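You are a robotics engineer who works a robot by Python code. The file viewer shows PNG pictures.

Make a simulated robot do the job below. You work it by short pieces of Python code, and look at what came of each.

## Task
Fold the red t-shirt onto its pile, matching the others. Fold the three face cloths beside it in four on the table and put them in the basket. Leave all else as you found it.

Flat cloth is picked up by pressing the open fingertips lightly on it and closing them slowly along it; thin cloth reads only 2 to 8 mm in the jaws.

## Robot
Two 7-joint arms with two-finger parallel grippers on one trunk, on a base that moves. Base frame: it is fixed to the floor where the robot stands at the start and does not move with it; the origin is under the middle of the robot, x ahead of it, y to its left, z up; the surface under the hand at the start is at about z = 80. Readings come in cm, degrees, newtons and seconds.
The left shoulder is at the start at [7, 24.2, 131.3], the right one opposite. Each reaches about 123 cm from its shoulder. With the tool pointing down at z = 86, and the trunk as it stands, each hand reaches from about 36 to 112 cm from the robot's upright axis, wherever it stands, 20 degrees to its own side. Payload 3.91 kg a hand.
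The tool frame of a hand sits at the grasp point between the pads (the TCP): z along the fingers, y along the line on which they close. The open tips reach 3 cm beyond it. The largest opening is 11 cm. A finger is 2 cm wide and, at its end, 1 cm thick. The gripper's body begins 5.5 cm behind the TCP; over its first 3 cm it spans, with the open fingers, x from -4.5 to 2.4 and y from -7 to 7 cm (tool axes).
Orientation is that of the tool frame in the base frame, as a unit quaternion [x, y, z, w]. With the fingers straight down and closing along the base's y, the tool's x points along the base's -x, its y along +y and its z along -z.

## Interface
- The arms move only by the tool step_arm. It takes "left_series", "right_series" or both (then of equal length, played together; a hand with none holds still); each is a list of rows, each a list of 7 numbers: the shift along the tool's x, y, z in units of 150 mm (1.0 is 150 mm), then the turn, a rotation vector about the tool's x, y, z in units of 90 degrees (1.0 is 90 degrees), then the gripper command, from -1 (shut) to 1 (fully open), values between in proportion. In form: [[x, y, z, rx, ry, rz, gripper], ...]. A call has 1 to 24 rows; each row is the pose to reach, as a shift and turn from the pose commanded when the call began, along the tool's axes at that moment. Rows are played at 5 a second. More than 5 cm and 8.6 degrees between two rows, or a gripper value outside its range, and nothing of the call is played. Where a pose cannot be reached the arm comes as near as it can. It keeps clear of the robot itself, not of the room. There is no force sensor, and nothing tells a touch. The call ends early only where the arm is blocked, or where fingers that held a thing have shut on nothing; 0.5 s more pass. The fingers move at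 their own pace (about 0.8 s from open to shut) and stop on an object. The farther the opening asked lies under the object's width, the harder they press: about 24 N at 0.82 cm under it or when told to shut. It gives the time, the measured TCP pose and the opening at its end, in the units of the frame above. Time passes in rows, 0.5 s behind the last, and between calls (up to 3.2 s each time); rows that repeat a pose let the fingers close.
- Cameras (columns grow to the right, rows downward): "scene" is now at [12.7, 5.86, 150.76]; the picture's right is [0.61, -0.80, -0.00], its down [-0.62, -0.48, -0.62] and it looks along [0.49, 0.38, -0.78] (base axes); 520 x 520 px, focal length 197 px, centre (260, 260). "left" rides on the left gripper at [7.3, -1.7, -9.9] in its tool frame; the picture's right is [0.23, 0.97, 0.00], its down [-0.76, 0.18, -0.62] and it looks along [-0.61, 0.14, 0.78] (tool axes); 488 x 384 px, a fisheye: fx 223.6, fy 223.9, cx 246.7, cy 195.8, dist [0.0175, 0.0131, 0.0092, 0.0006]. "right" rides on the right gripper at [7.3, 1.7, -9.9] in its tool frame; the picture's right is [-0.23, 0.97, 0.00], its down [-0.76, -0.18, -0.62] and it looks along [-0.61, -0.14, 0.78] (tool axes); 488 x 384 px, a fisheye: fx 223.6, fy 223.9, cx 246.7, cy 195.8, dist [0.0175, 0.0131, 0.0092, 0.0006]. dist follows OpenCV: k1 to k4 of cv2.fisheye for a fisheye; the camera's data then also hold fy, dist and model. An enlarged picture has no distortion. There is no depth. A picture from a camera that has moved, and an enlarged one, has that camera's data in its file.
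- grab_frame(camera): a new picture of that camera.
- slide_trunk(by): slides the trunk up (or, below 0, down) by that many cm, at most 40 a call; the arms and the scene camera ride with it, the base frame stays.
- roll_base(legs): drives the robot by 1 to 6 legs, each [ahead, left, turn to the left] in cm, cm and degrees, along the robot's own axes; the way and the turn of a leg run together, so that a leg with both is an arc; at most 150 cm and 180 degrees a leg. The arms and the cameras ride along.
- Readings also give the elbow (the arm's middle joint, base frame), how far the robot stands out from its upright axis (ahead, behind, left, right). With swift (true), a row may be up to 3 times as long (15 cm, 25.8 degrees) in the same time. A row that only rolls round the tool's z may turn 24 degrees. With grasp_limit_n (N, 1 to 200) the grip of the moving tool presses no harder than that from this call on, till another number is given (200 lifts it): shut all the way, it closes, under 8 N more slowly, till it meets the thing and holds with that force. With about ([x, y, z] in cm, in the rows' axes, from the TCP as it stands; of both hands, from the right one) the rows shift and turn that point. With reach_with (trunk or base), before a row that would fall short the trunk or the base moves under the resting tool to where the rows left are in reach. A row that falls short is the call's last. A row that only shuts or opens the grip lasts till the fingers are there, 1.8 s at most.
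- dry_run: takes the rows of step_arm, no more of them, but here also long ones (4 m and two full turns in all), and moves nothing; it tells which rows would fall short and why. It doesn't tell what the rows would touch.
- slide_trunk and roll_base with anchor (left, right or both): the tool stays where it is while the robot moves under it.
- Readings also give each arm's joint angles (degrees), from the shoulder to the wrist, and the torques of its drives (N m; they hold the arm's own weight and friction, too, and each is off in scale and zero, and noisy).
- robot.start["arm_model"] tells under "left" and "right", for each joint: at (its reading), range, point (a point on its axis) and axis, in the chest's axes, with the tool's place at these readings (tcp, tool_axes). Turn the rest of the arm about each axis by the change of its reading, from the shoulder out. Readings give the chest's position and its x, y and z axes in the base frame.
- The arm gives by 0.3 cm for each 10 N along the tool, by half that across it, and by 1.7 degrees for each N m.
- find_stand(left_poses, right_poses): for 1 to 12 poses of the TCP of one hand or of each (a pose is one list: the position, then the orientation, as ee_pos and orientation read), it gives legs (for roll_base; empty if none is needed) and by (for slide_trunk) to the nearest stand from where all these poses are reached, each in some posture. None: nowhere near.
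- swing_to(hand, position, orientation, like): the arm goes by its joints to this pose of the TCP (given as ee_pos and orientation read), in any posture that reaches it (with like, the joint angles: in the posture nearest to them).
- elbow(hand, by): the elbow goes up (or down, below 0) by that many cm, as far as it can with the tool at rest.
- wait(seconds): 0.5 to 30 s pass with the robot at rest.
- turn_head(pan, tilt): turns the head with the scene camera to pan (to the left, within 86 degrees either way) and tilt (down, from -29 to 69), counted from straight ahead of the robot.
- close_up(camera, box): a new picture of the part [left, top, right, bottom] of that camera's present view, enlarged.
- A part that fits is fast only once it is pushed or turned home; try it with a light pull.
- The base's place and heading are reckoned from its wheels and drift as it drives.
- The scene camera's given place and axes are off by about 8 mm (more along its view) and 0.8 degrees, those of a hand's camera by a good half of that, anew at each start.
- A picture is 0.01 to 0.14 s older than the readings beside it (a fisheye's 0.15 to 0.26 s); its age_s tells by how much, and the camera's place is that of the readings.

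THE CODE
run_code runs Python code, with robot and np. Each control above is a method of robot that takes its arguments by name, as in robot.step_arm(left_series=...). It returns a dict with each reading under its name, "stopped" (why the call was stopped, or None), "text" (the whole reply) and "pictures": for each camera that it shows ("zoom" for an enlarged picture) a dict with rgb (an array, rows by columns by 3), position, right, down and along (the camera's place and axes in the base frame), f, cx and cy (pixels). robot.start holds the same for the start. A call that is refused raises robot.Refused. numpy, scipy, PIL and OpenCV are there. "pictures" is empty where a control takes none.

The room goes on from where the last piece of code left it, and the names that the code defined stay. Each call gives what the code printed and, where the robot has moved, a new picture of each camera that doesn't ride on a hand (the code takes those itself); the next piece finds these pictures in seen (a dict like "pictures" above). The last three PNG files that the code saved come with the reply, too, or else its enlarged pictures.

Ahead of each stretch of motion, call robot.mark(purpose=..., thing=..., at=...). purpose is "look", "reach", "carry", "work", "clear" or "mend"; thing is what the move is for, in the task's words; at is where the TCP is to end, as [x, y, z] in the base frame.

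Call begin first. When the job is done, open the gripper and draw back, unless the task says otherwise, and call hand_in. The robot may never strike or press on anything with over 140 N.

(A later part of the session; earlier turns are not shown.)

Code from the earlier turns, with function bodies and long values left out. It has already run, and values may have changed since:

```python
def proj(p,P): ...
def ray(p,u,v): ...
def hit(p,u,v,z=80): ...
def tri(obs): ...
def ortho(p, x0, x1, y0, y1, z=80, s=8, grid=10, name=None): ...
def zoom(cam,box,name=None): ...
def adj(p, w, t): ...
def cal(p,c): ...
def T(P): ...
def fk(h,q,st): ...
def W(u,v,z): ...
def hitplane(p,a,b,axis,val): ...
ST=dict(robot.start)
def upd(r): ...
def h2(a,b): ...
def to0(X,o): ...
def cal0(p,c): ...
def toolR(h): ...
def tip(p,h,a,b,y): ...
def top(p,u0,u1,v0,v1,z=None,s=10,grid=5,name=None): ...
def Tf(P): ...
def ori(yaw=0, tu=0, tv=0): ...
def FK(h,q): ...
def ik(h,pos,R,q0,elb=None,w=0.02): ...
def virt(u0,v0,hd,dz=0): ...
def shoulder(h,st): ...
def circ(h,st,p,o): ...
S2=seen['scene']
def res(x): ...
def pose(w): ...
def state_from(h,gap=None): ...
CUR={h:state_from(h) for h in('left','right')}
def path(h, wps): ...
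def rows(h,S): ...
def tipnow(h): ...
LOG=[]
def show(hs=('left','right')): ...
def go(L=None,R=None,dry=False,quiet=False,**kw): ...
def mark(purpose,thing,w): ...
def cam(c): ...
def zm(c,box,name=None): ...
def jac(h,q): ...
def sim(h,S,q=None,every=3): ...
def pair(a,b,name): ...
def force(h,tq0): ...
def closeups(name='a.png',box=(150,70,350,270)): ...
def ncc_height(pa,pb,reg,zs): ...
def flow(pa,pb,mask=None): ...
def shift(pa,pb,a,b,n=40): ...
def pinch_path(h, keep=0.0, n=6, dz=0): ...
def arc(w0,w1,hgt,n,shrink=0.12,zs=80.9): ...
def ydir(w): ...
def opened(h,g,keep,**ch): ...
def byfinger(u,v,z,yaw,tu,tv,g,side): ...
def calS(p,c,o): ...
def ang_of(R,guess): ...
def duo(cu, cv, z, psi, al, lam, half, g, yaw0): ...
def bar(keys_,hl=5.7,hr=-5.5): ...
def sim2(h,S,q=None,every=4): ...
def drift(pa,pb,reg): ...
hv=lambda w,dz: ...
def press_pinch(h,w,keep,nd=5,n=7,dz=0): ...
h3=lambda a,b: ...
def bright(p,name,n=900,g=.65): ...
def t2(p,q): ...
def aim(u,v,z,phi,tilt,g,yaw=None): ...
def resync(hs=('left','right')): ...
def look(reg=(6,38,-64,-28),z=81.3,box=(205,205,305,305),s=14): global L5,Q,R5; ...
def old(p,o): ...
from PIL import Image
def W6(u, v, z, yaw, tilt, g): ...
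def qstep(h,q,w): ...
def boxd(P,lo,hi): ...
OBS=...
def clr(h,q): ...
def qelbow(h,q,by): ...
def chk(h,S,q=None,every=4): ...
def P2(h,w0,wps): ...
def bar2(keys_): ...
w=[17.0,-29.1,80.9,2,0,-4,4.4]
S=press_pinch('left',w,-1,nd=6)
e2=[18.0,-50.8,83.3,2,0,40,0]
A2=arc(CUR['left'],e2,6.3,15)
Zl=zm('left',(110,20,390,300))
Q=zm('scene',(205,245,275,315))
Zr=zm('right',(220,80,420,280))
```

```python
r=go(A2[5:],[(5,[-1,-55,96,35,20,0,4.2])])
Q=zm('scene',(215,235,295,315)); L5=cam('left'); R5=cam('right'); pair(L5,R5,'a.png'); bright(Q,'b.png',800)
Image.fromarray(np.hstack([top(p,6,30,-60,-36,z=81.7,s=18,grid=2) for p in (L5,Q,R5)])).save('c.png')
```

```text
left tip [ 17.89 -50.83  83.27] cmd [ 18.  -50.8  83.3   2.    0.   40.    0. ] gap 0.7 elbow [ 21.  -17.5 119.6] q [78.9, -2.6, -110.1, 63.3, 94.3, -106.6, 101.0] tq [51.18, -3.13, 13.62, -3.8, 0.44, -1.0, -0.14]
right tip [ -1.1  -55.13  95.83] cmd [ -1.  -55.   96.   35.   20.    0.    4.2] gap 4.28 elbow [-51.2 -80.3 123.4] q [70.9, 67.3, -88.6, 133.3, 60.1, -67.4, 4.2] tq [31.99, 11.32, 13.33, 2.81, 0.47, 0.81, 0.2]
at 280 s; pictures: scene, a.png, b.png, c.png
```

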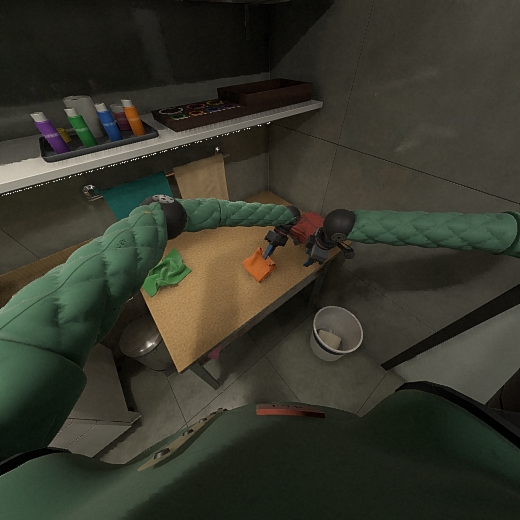

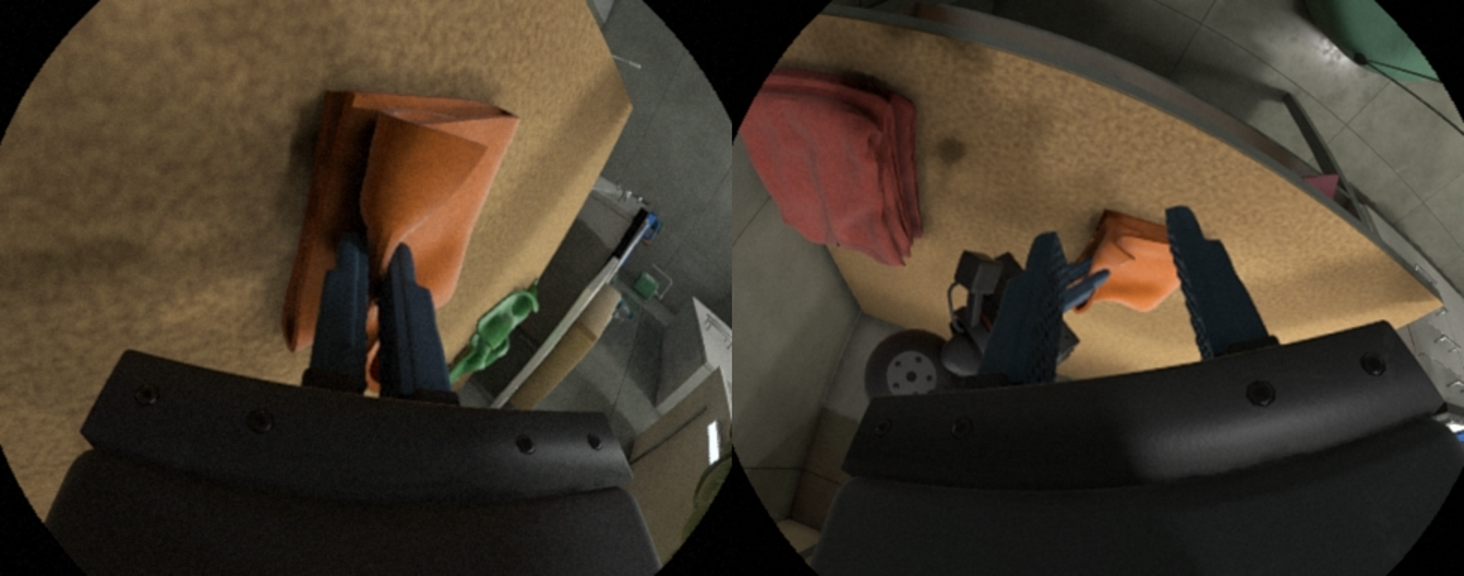

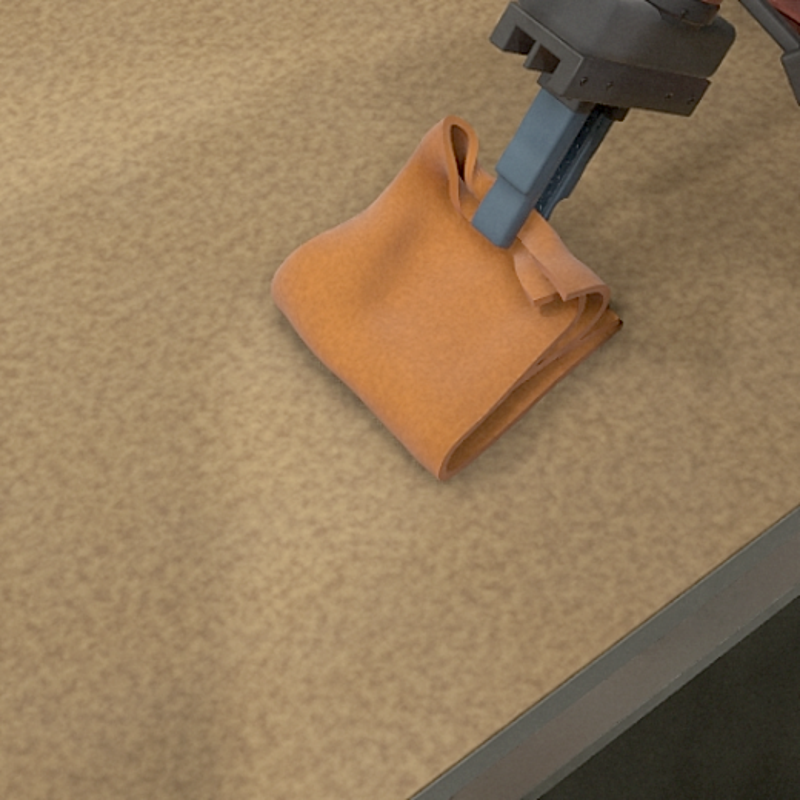

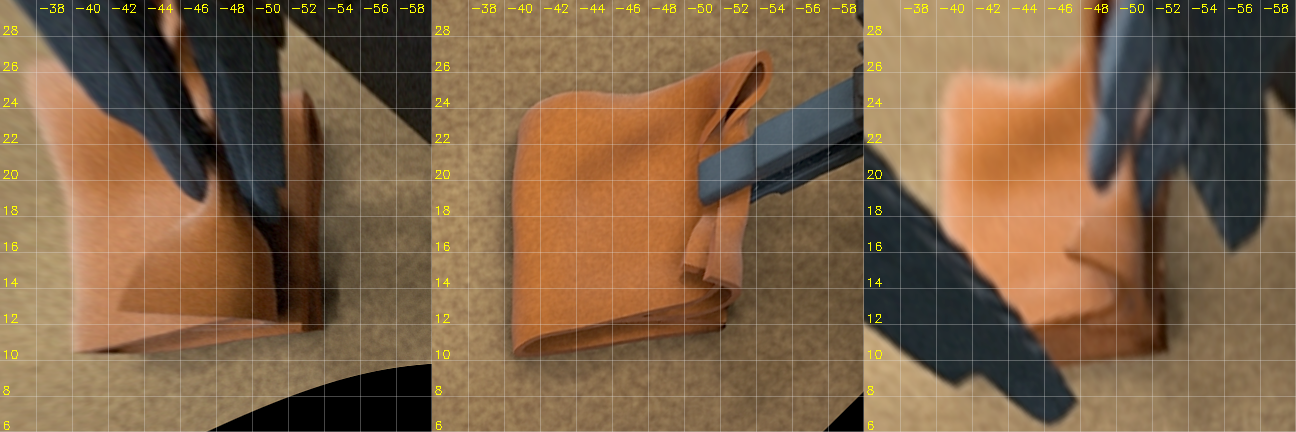

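```python
Zl=zm('left',(180,30,380,230)); bright(Zl,'a.png',900); Zr=zm('right',(220,120,320,220)); bright(Zr,'b.png',900); Q2=zm('scene',(238,243,282,287)); bright(Q2,'c.png',900)
print(Zl['rgb'].shape,Zr['rgb'].shape)
```

```text
(488, 488, 3) (488, 488, 3)
at 280 s; pictures: a.png, b.png, c.png
```

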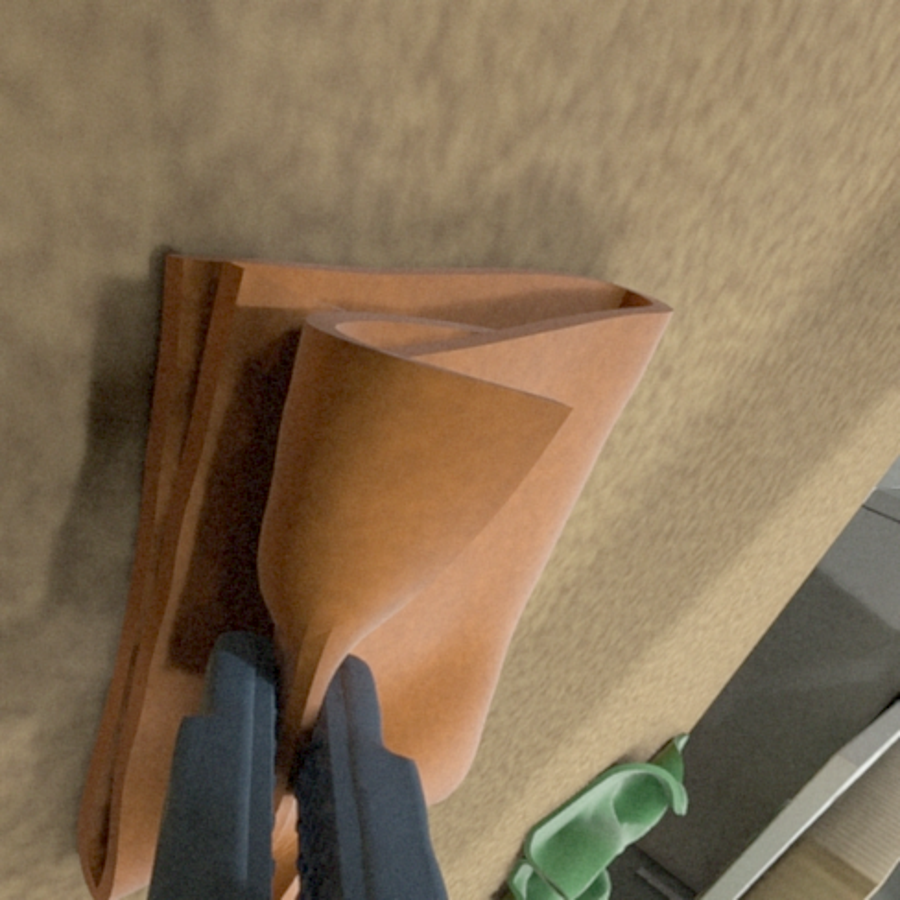

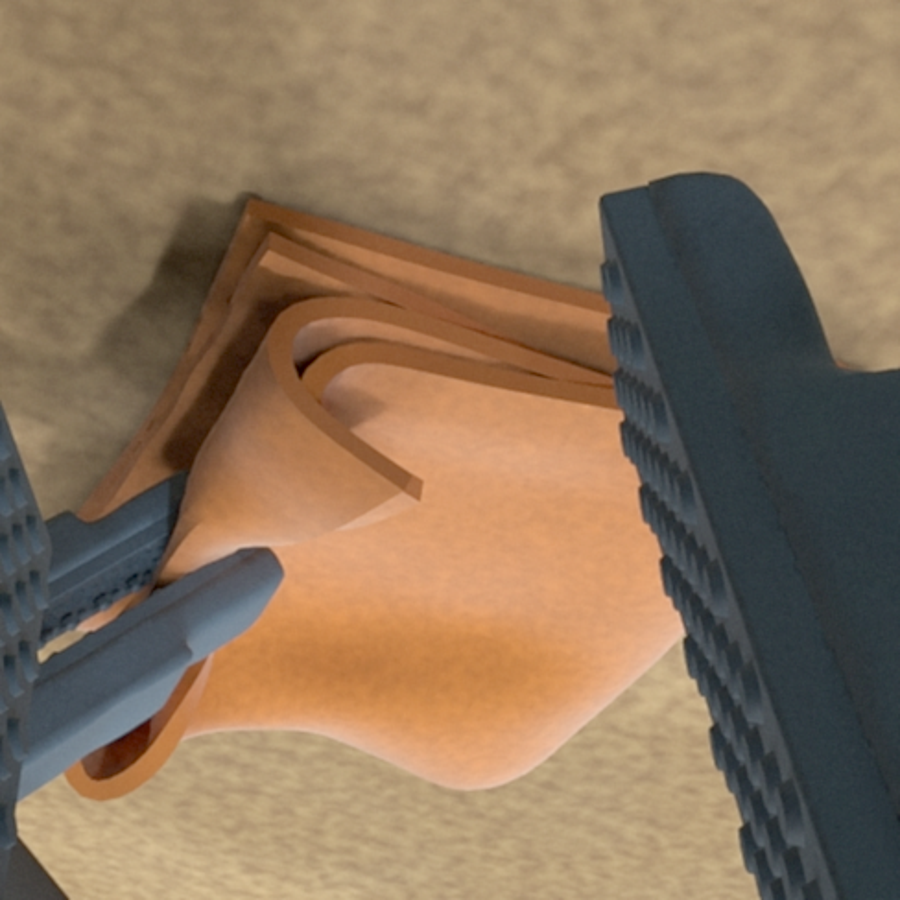

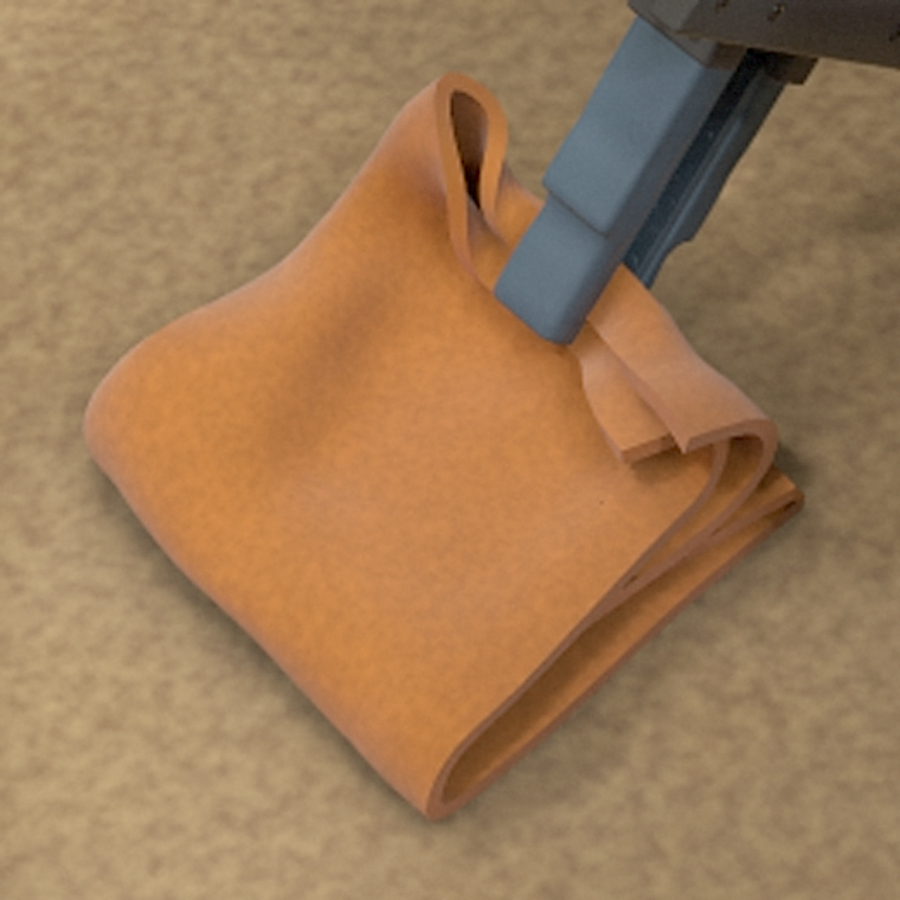

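```python
def t3(*o):
    X,e=tri([(p,x*p['rgb'].shape[1]/900,y*p['rgb'].shape[1]/900) for p,x,y in o]); return T(X),[np.abs(a).max() for a in e]
print('bottom corner',t3((Zl,172,255),(Zr,250,203),(Q2,801,497)))
print('2nd corner',t3((Zl,238,265),(Zr,268,243)))
print('inner flap corner',t3((Zl,570,408),(Zr,420,492),(Q2,685,447)))
print('curl apex',t3((Zl,312,318),(Zr,280,325),(Q2,770,432)))
print('fold near',t3((Zl,668,308),(Q2,432,812)))
```

```text
bottom corner (array([ 12. , -52.7,  80.4]), [np.float64(9.8), np.float64(9.3), np.float64(10.2)])
2nd corner (array([ 11.7, -52.1,  81. ]), [np.float64(3.6), np.float64(3.6)])
inner flap corner (array([ 12. , -48.9,  85.3]), [np.float64(4.0), np.float64(7.8), np.float64(7.8)])
curl apex (array([ 12.2, -51.9,  82.9]), [np.float64(15.8), np.float64(13.0), np.float64(16.0)])
fold near (array([ 10.4, -40.6,  81.8]), [np.float64(1.1), np.float64(0.9)])
at 280 s; pictures: none, as the robot has not moved
```

```python
A=path('left',[(3,[17.8,-49.6,83.2,2,0,40,0])])
r=go(A,quiet=True)
mark('clear','orange face cloth',[17.8,-57,86,2,0,25,4])
A=path('left',[(3,[17.8,-48.7,84.1,2,0,38,3.6]),(9,[17.8,-56,84.0,2,0,28,3.8]),(12,[17.8,-56,88,2,0,15,4.4]),(18,[17.3,-42,88.5,2,0,-10,4.6])])
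qL=chk('left',A,every=3)
r=go(A)
look(reg=(6,30,-60,-36),z=82.2,box=(230,240,290,300),s=18)
```

```text
left 3 [  82.   -1. -113.   68.   98. -103.  102.] err 0.0 elb [ 22.  -17.5 122.1] wr [ 17.1 -62.7 101.2]
   left 6 [  81.   -3. -112.   63.   97. -100.  100.] err 0.0 elb [ 20.6 -19.4 121.8] wr [ 17.1 -65.2 102. ]
   left 9 [  81.   -5. -110.   61.   95.  -96.   99.] err 0.0 elb [ 19.7 -20.4 121.7] wr [ 17.1 -66.8 103.2]
   left 12 [  84.    3. -106.   74.   92.  -86.  104.] err 0.0 elb [ 24.1 -15.2 124.9] wr [ 17.1 -62.2 109.2]
   left 15 [  85.   12. -105.   88.   86.  -75.  110.] err 0.0 elb [ 28.3  -7.  125.4] wr [ 16.9 -53.4 110.4]
   left 18 [  84.   27. -106.  107.   75.  -64.  117.] err 0.0 elb [ 31.9   6.5 125.3] wr [ 16.6 -38.7 110.3]
  clearance (axis to thing, row): {'shelf': (4.7, 18), 'basket': (27.0, 18), 'board': (31.8, 18), 'counter': (48.3, 18), 'wall': (27.9, 8)}
STOPPED: stopped in row 16 (left hand): the arm was blocked; the commanded pose is now the measured one
clock: 285.2
left_ee_pos: [67.56, 29.26, 90.48]
left_orientation: [-0.209, 0.977, 0.032, -0.007]
left_finger_gap: 4.51
left_joint angles: [84.3, 10.8, -105.6, 86.6, 86.2, -76.4, 109.2]
left_joint torques: [52.79, 2.47, 16.77, -4.58, 0.32, -0.48, -0.14]
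left_elbow: [59.8, 76.0, 124.9]
right_ee_pos: [50.84, 20.11, 97.97]
right_orientation: [-0.477, 0.861, -0.019, 0.173]
right_finger_gap: 4.28
right_joint angles: [71.0, 67.0, -88.6, 133.0, 60.3, -67.5, 4.1]
right_joint torques: [32.01, 9.48, 13.07, 2.74, 0.47, 0.84, 0.18]
right_elbow: [15.4, -22.19, 123.3]
left joints allow a turn about the tool's z of: [280.0, -60.0]
trunk travel left (down, up): [-75.7, 18.3]
robot x, y, heading: [-4.37, 53.87, -8.2]
stands out: [81.0, 27.0, 39.0, 81.0]
chest position: [-3.46, 53.16, 131.12]
chest axes: [[0.99, -0.1409, -0.0075], [0.141, 0.99, 0.0048], [0.0068, -0.0058, 1.0]]
head pan, tilt: [-8.0, 48.0]
stopped in row 16 (left hand): the arm was blocked; the commanded pose is now the measured one
left tip [ 16.99 -53.16  88.18] cmd [ 17.3 -42.   88.5   2.    0.  -10.    4.6] gap 4.51 elbow [ 28.1  -7.2 124.9] q [84.3, 10.8, -105.6, 86.6, 86.2, -76.4, 109.2] tq [52.79, 2.47, 16.77, -4.58, 0.32, -0.48, -0.14]
at 285 s; pictures: scene, a.png, b.png, c.png
```

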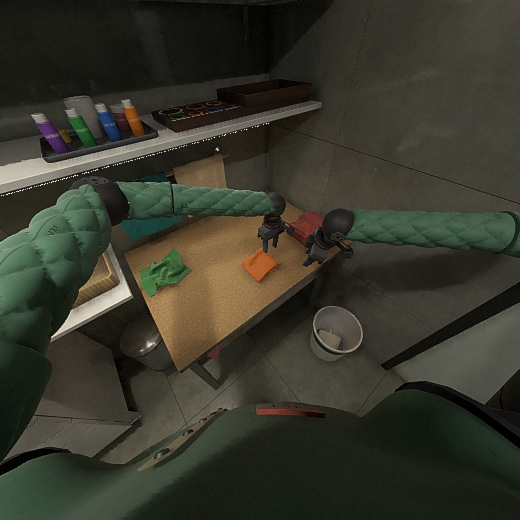

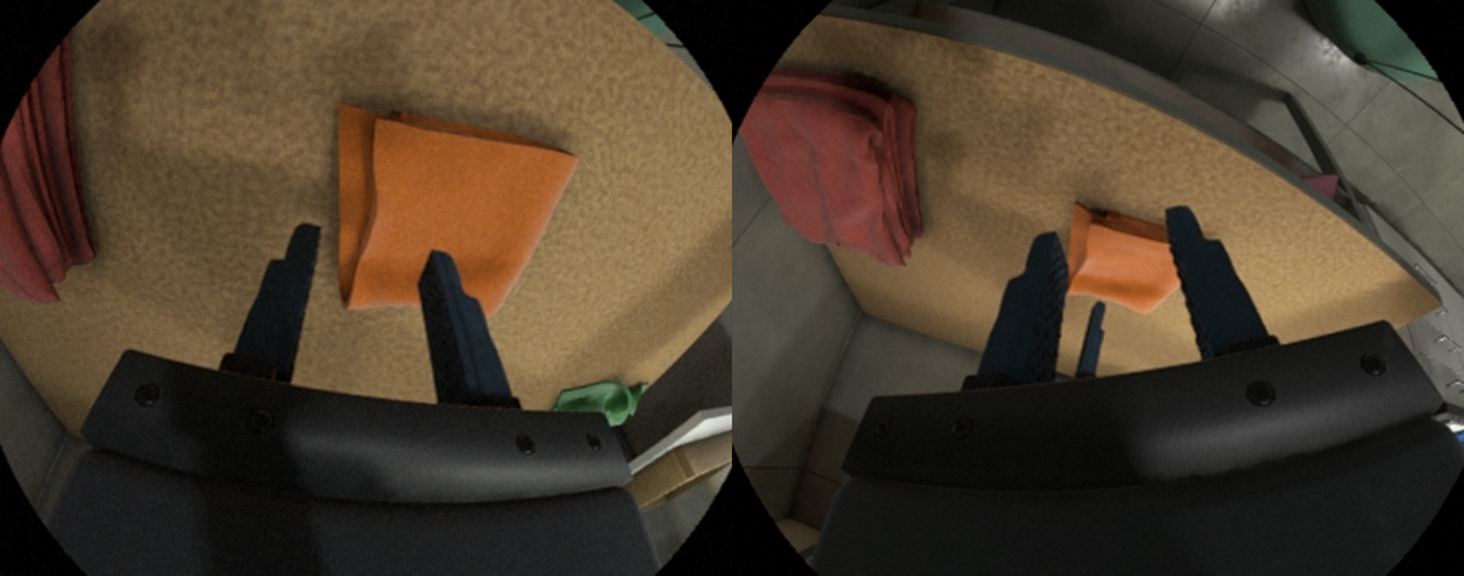

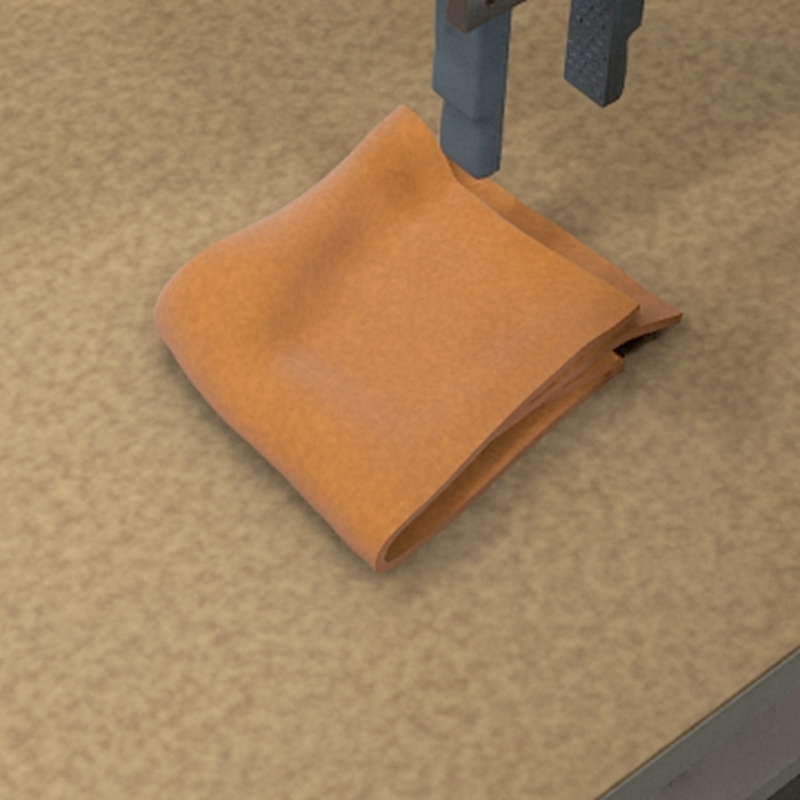

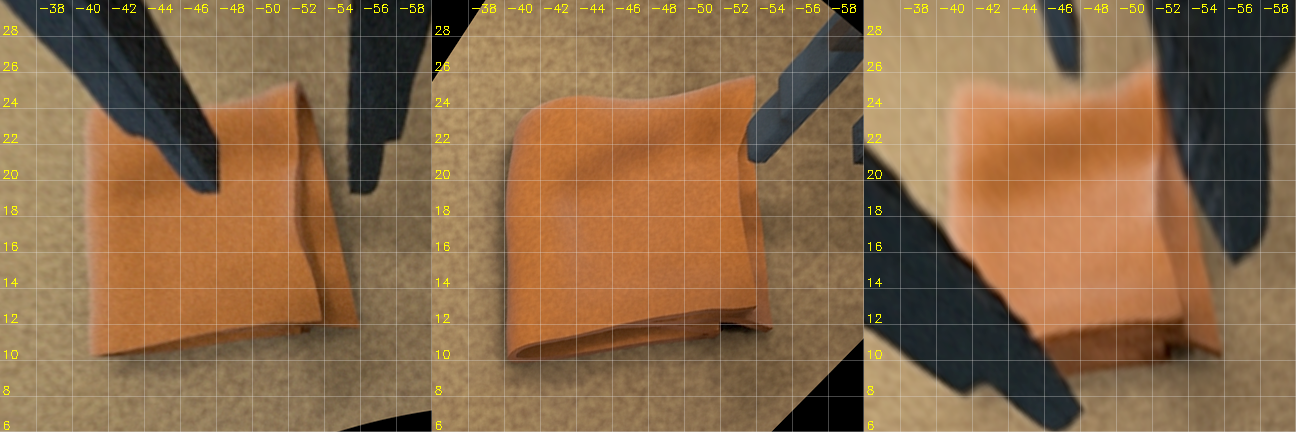

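```python
resync(['left']); CUR['left'][6]=4.6
def safe(h,S,q=None,lim=9.0):
    q=np.array(ST[h+'_joint angles'] if q is None else q,float); worst=99
    for w in S:
        q=qstep(h,q,w); P=FK(h,q)[2]; worst=min(worst,float(boxd(np.array(Tf(P[3])),*OBS['shelf'])))
    assert worst>lim, 'elbow too near the shelf: %.1f'%worst
mark('mend','orange face cloth',CUR['left'])
q=qelbow('left',ST['left_joint angles'],-17); print(q.round(0),T(FK('left',q)[2][3]),clr('left',q))
upd(robot.elbow(hand='left',by=-17)); show(['left'])
Sh=zm('scene',(20,60,330,200)); Image.fromarray(np.clip(255*(Sh['rgb']/255.)**.65,0,255).astype(np.uint8)).resize((Sh['rgb'].shape[1]*2,Sh['rgb'].shape[0]*2),Image.BICUBIC).save('a.png')
Sn=cam('scene')
def shelfmap(p):
    U=np.linspace(68,30,228); V=np.linspace(40,-95,810); UU,VV=np.meshgrid(U,V,indexing='ij')
    return top(p,30,70,-95,30,z=133,s=8,grid=0)
Image.fromarray(np.vstack([shelfmap(S2),shelfmap(Sn)])).save('b.png')
```

```text
[ 63.  11. -78.  87.  64. -98. 104.] [ 23.5  -5.2 108.2] {'shelf': 23.6, 'basket': 18.9, 'board': 20.2, 'counter': 46.4, 'wall': 40.3}
left tip [ 16.88 -53.26  88.18] cmd [ 16.99 -53.16  88.18   1.17  -0.09   3.75   4.6 ] gap 4.51 elbow [ 24.2  -4.5 108.1] q [63.8, 11.3, -78.1, 86.8, 64.5, -97.8, 104.0] tq [48.42, -3.06, 15.56, 3.36, 0.5, -0.31, -0.16]
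at 287 s; pictures: scene, a.png, b.png
```

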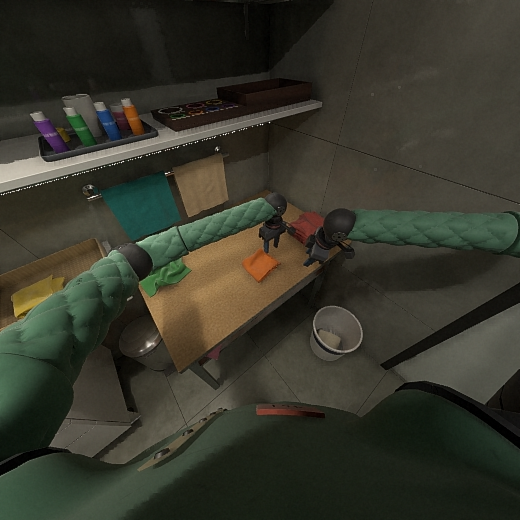

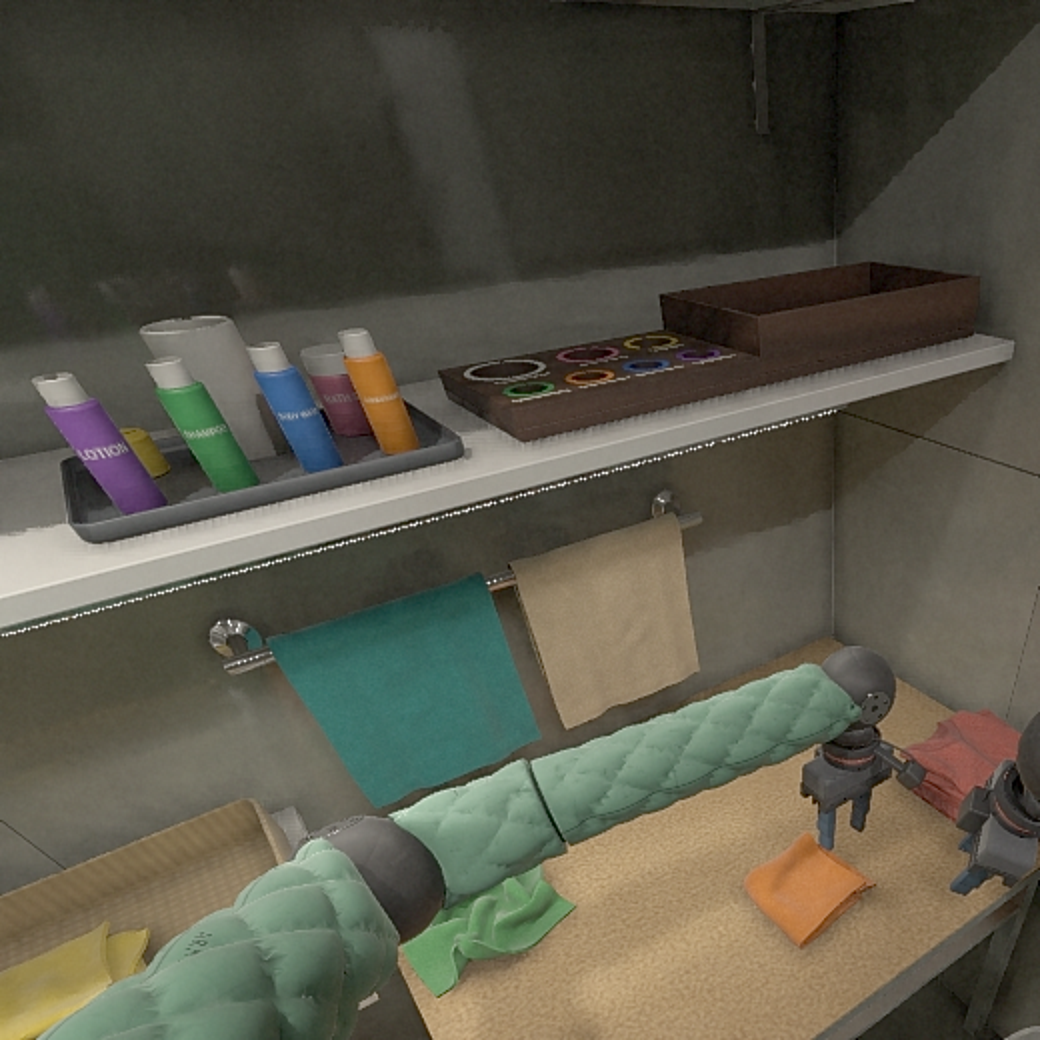

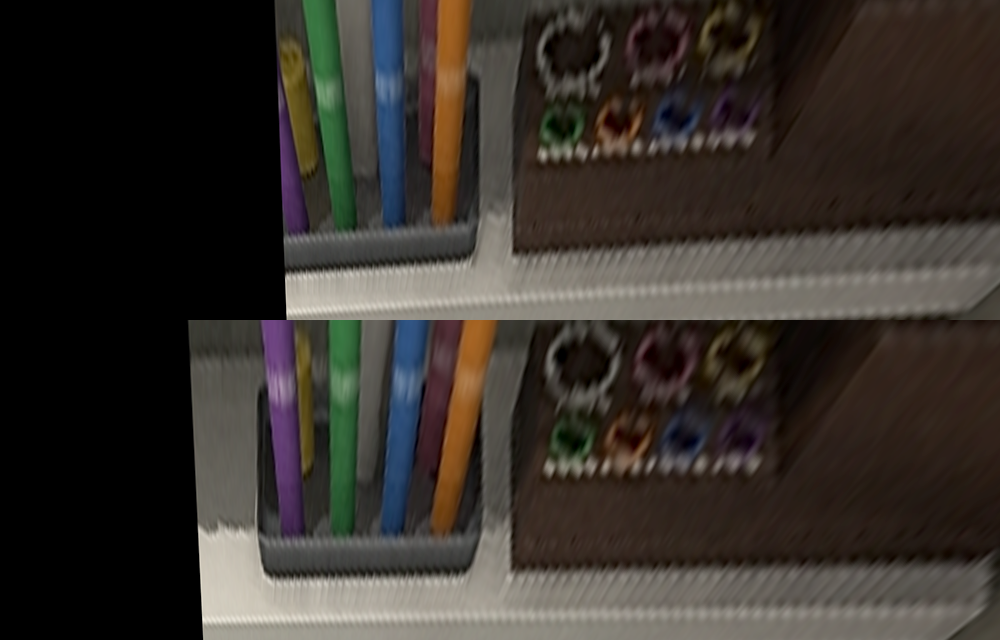

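```python
_go=go
def go(L=None,R=None,dry=False,**kw):
    if L is not None and not dry: safe('left',path('left',L) if isinstance(L,list) else L)
    return _go(L,R,dry=dry,**kw)
mark('reach','orange face cloth',[17.2,-42.2,81.3,0,0,-10,4.6])
A=path('left',[(4,[17.1,-45,87.8,0,0,-6,4.6]),(7,[17.2,-42.1,85.5,0,0,-10,4.6])])
chk('left',A)
r=go(A)
Zl=zm('left',(120,40,380,300)); bright(Zl,'a.png',800); Q=zm('scene',(230,240,290,300)); bright(Q,'b.png',700)
Image.fromarray(np.hstack([top(p,8,28,-50,-36,z=81.9,s=32,grid=1) for p in (Zl,Q)])).save('c.png')
```

```text
left 4 [ 60.  23. -76. 102.  61. -90. 105.] err 0.0 elb [ 25.9   5.8 106.2] wr [ 16.3 -43.2 109.8]
   left 7 [ 57.  27. -76. 106.  59. -85. 104.] err 0.0 elb [ 25.7  10.4 104.8] wr [ 16.4 -38.8 107.3]
  clearance (axis to thing, row): {'shelf': (23.5, 1), 'basket': (13.2, 7), 'board': (15.1, 7), 'counter': (32.9, 7), 'wall': (43.5, 1)}
left tip [ 17.09 -42.2   85.6 ] cmd [ 17.2 -42.1  85.5   0.    0.  -10.    4.6] gap 4.51 elbow [ 26.   11.1 104.3] q [56.5, 27.0, -75.9, 105.7, 57.8, -85.8, 104.7] tq [42.5, 1.43, 15.09, 4.22, 0.31, -0.23, -0.15]
at 289 s; pictures: scene, a.png, b.png, c.png
```

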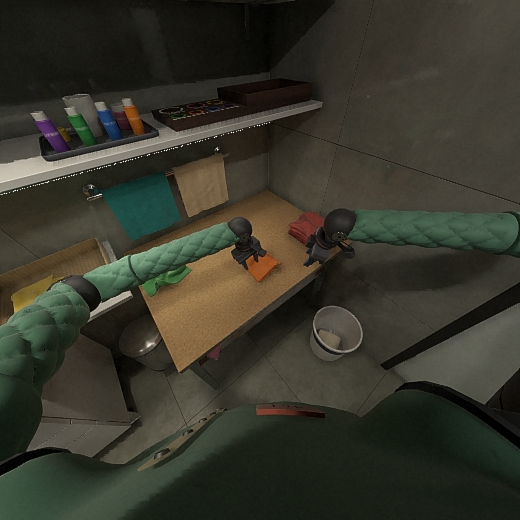

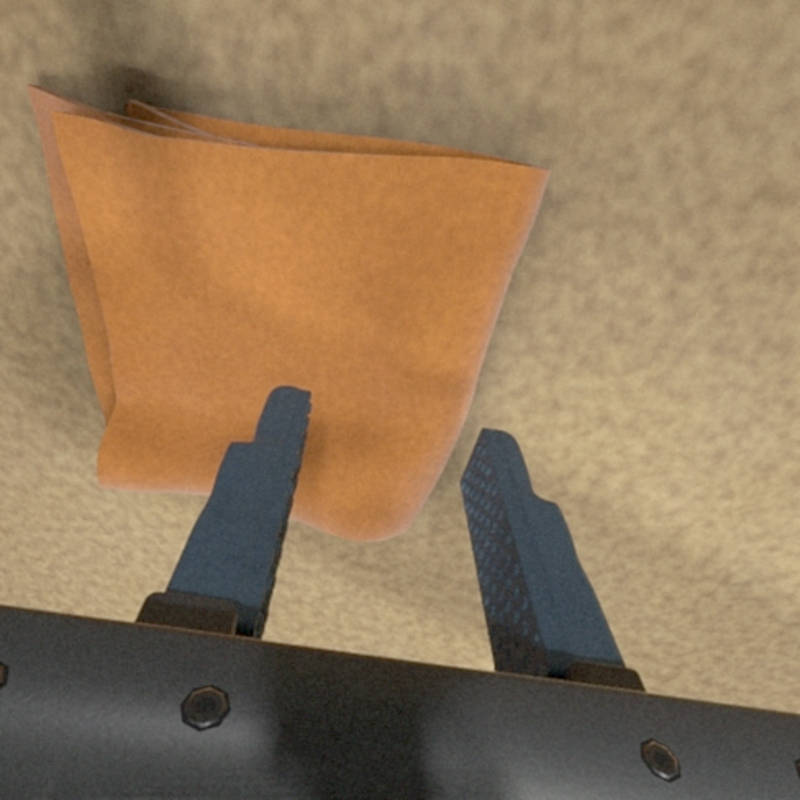

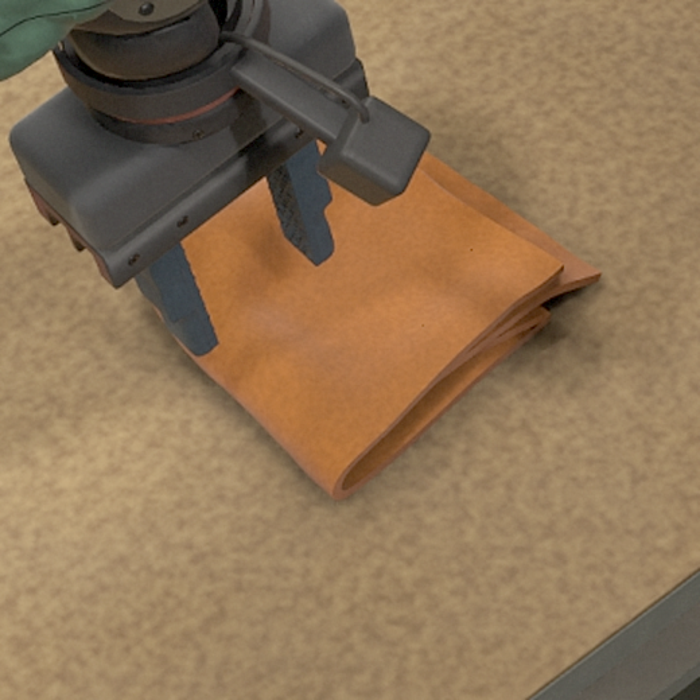

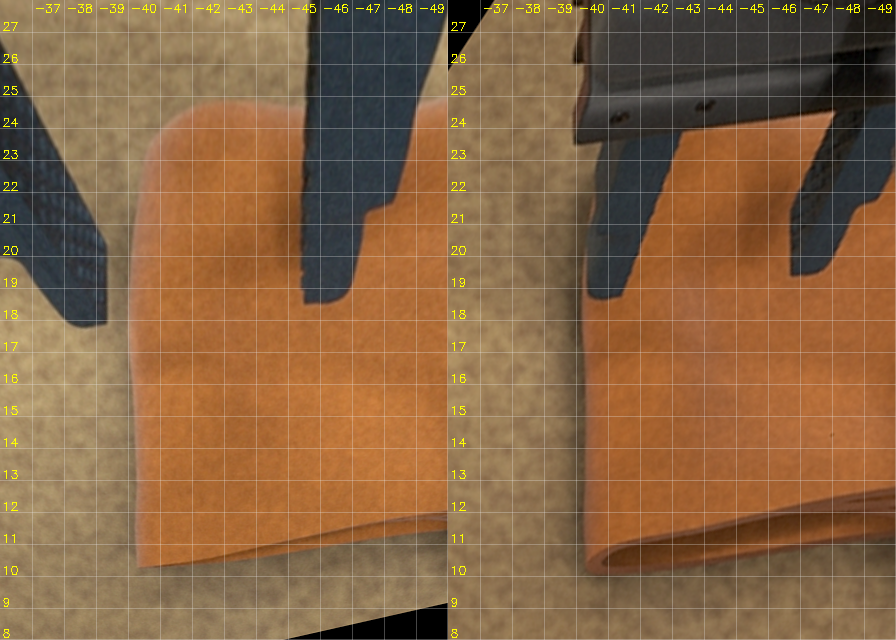

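```python
w=[17.2,-41.85,81.3,0,0,-10,4.6]
r=go(press_pinch('left',w,-1,nd=5,dz=-0.15))
Zl=zm('left',(130,50,370,290)); bright(Zl,'a.png',700); Q=zm('scene',(230,240,290,300)); bright(Q,'b.png',700)
wps=[(5,[18,-41,89,0,0,-28,0]),(10,[25,-33,99,0,0,-48,0]),(16,[40,-16,107,0,0,-57,0]),(21,[47.5,0,108.3,0,0,-60,0]),(25,[49.5,11,106,0,0,-55,0]),(29,[50,12,100,0,0,-45,0]),(36,[50,16,93,0,0,-20,0])]
S=path('left',wps); print(rows('left',S)[1:]); chk('left',S)
```

```text
left tip [ 17.12 -43.85  81.84] cmd [ 17.2  -43.92  81.51   0.     0.   -10.     0.  ] gap 0.95 elbow [ 24.9   9.5 102.8] q [55.1, 24.9, -77.2, 101.4, 56.2, -83.5, 103.3] tq [39.68, 0.03, 12.34, 2.38, 0.1, 0.51, -0.08]
(np.float64(4.380434982931882), np.float64(4.55522493384298))
   left 4 [ 53.  32. -72. 111.  54. -73. 103.] err 0.0 elb [ 24.9  16.  103.5] wr [ 17.  -33.2 107.7]
   left 8 [ 49.  43. -64. 119.  57. -59.  99.] err 0.0 elb [ 24.4  26.8 105.6] wr [ 20.6 -22.7 112.1]
   left 12 [ 48.  57. -57. 120.  73. -45.  85.] err 0.0 elb [ 22.6  38.4 111.7] wr [ 28.9 -11.1 116.3]
   left 16 [ 44.  70. -49. 114. 103. -41.  58.] err 0.0 elb [ 18.5  47.8 118. ] wr [ 39.2   2.2 119.5]
   left 20 [ 35.  79. -42. 106. 128. -43.  32.] err 0.0 elb [ 13.8  54.1 123.2] wr [ 45.8  15.7 119.8]
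   left 24 [ 28.  89. -41. 100. 143. -48.  15.] err 0.0 elb [  9.9  57.9 129.9] wr [ 48.5  27.7 119.4]
   left 28 [ 28.  87. -42.  98. 131. -51.  20.] err 0.0 elb [ 10.5  57.3 128.3] wr [ 49.2  27.8 116.7]
   left 32 [ 30.  84. -44.  98. 114. -55.  31.] err 0.0 elb [ 11.5  56.4 126.3] wr [ 49.2  25.7 114.8]
   left 36 [ 33.  82. -46.  99.  97. -65.  41.] err 0.0 elb [ 12.5  55.4 124.6] wr [ 49.2  23.1 113.9]
  clearance (axis to thing, row): {'shelf': (6.2, 24), 'basket': (13.1, 2), 'board': (13.9, 1), 'counter': (19.1, 10), 'wall': (55.9, 1)}
at 292 s; pictures: scene, a.png, b.png
```

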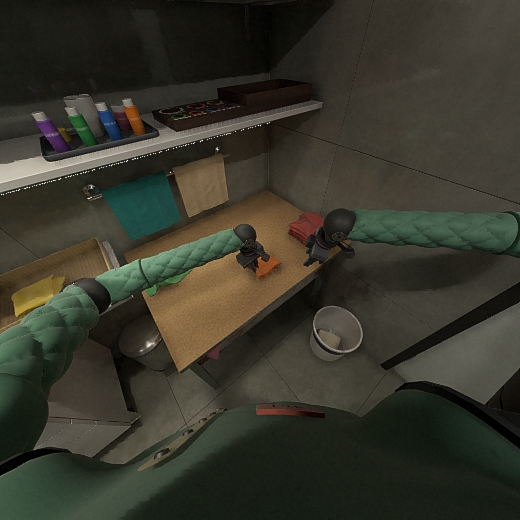

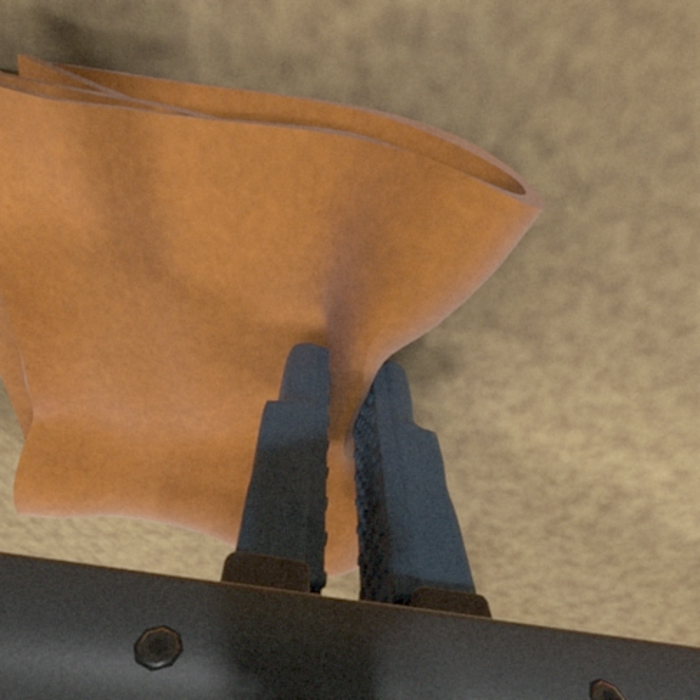

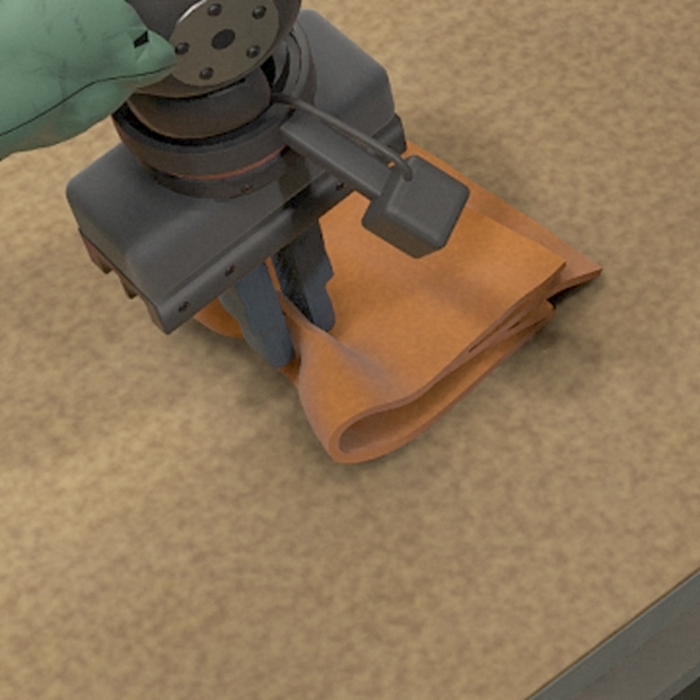

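```python
q=qelbow('left',ST['left_joint angles'],-9); print(q.round(0),clr('left',q)); chk('left',S,q,every=6)
def clear_min(h,S,q=None):
    q=np.array(ST[h+'_joint angles'] if q is None else q,float); best={}
    for w in S:
        q=qstep(h,q,w)
        for n,c in clr(h,q).items(): best[n]=min(best.get(n,999),c)
    return best
c=clear_min('left',S,q); assert c['shelf']>8.5 and c['basket']>8 and c['board']>8 and c['counter']>8.5, c
mark('carry','orange face cloth',wps[-1][1])
upd(robot.elbow(hand='left',by=-9)); show(['left'])
c=clear_min('left',S); print(c); assert c['shelf']>8.5 and c['basket']>8 and c['board']>8 and c['counter']>8.5, c
r=go(S[:10])
Lp=cam('left'); bright(Lp,'a.png',700); Q=zm('scene',(195,215,275,295)); bright(Q,'b.png',700)
```

```text
[ 42.  20. -61. 101.  46. -94.  95.] {'shelf': 31.3, 'basket': 18.7, 'board': 13.0, 'counter': 31.5, 'wall': 54.6}
   left 6 [ 36.  30. -50. 116.  49. -79.  93.] err 0.0 elb [17.4 18.8 93.9] wr [ 17.9 -28.6 109.8]
   left 12 [ 30.  46. -33. 120.  69. -61.  79.] err 0.0 elb [17.  34.5 99.4] wr [ 28.9 -11.1 116.3]
   left 18 [ 20.  61. -14. 110. 101. -57.  51.] err 0.0 elb [ 13.4  47.5 107.3] wr [ 42.9   9.  119.7]
   left 24 [ -1.  69.   8. 100. 117. -65.  31.] err 0.0 elb [  7.4  55.5 112.5] wr [ 48.5  27.7 119.4]
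   left 30 [  1.  72.  -2.  98. 107. -66.  33.] err 0.0 elb [  8.5  55.9 115.3] wr [ 49.2  26.8 115.5]
   left 36 [ 11.  74. -16.  99.  89. -74.  41.] err 0.0 elb [ 10.7  54.9 116.9] wr [ 49.2  23.1 113.9]
  clearance (axis to thing, row): {'shelf': (10.2, 20), 'basket': (16.9, 36), 'board': (12.9, 2), 'counter': (10.4, 12), 'wall': (55.9, 1)}
left tip [ 17.1  -43.94  81.86] cmd [ 17.2  -43.92  81.51   0.     0.   -10.     0.  ] gap 0.95 elbow [18.7  9.5 94.6] q [43.2, 20.7, -62.0, 101.3, 46.9, -93.2, 95.4] tq [35.92, -0.62, 9.45, 4.95, 0.36, 0.37, -0.13]
{'shelf': 10.2, 'basket': 16.9, 'board': 12.5, 'counter': 11.3, 'wall': 55.9}
left tip [ 24.93 -33.11  99.2 ] cmd [ 25. -33.  99.   0.   0. -48.   0.] gap 0.87 elbow [18.2 29.6 96.9] q [33.2, 40.3, -40.5, 121.0, 59.0, -65.0, 86.1] tq [32.47, 12.68, 12.38, 5.29, 0.42, 0.6, -0.09]
at 297 s; pictures: scene, a.png, b.png
```

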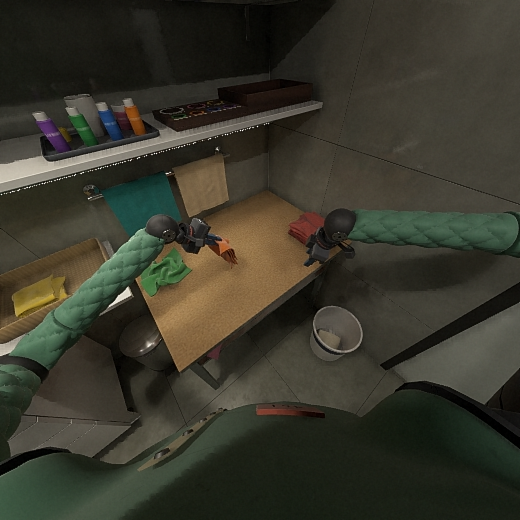

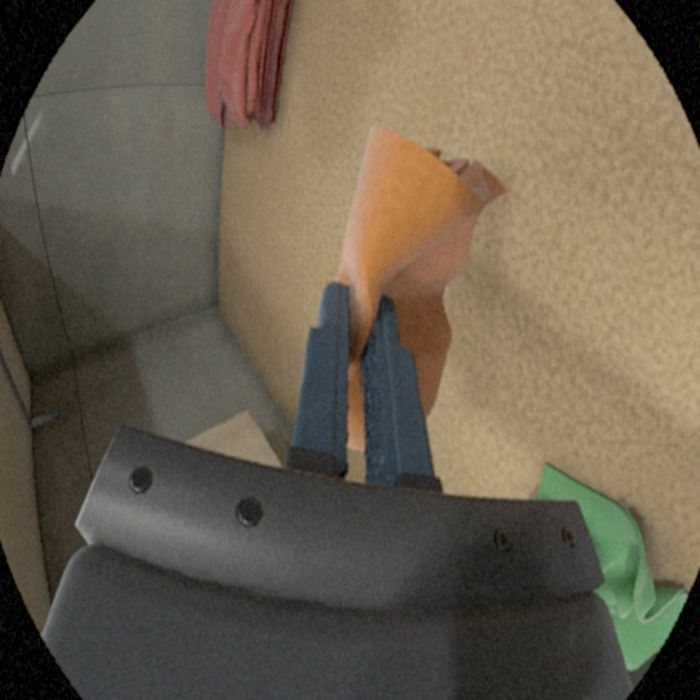

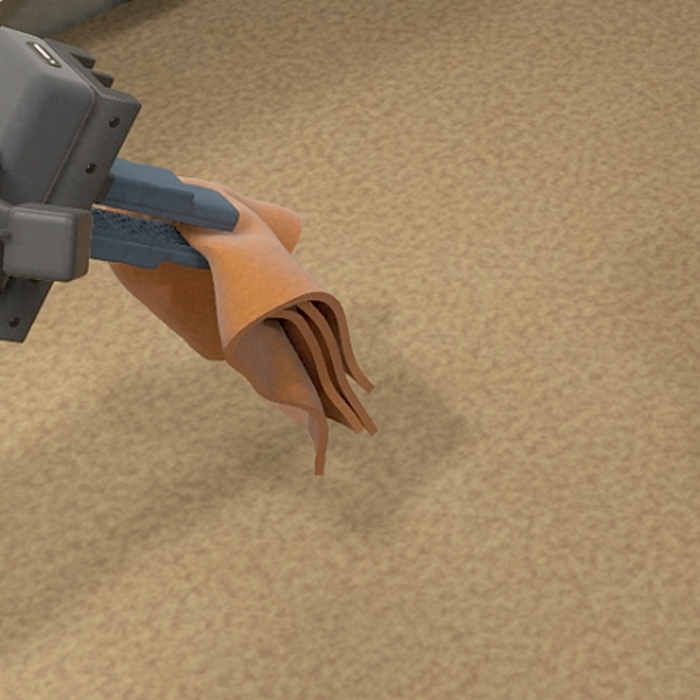

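```python
wps=[(6,[40,-16,106.5,0,0,-57,0]),(11,[48.5,0,106.5,0,0,-60,0]),(16,[50,12,101,0,0,-58,0])]
S=path('left',wps); c=clear_min('left',S); print(c,rows('left',S)[1:]); assert c['shelf']>8.5 and c['basket']>8 and c['board']>8 and c['counter']>8.5, c
r=go(S)
Lp=cam('left'); Image.fromarray(np.clip(255*(Lp['rgb']/255.)**.75,0,255).astype(np.uint8)).resize((976,768),Image.BICUBIC).save('a.png')
Bk3=zm('scene',[0,215,130,345]); bright(Bk3,'b.png',800)
```

```text
{'shelf': 11.0, 'basket': 15.6, 'board': 14.9, 'counter': 11.2, 'wall': 81.2} (np.float64(4.361636319893976), np.float64(1.931721056721062))
left tip [ 49.95  11.89 101.35] cmd [ 50.  12. 101.   0.   0. -58.   0.] gap 0.87 elbow [  6.8  56.5 111.1] q [-4.2, 68.0, 5.9, 97.4, 119.2, -62.8, 24.3] tq [18.39, 42.44, 17.23, 2.42, 1.23, 0.09, -0.09]
at 301 s; pictures: scene, a.png, b.png
```

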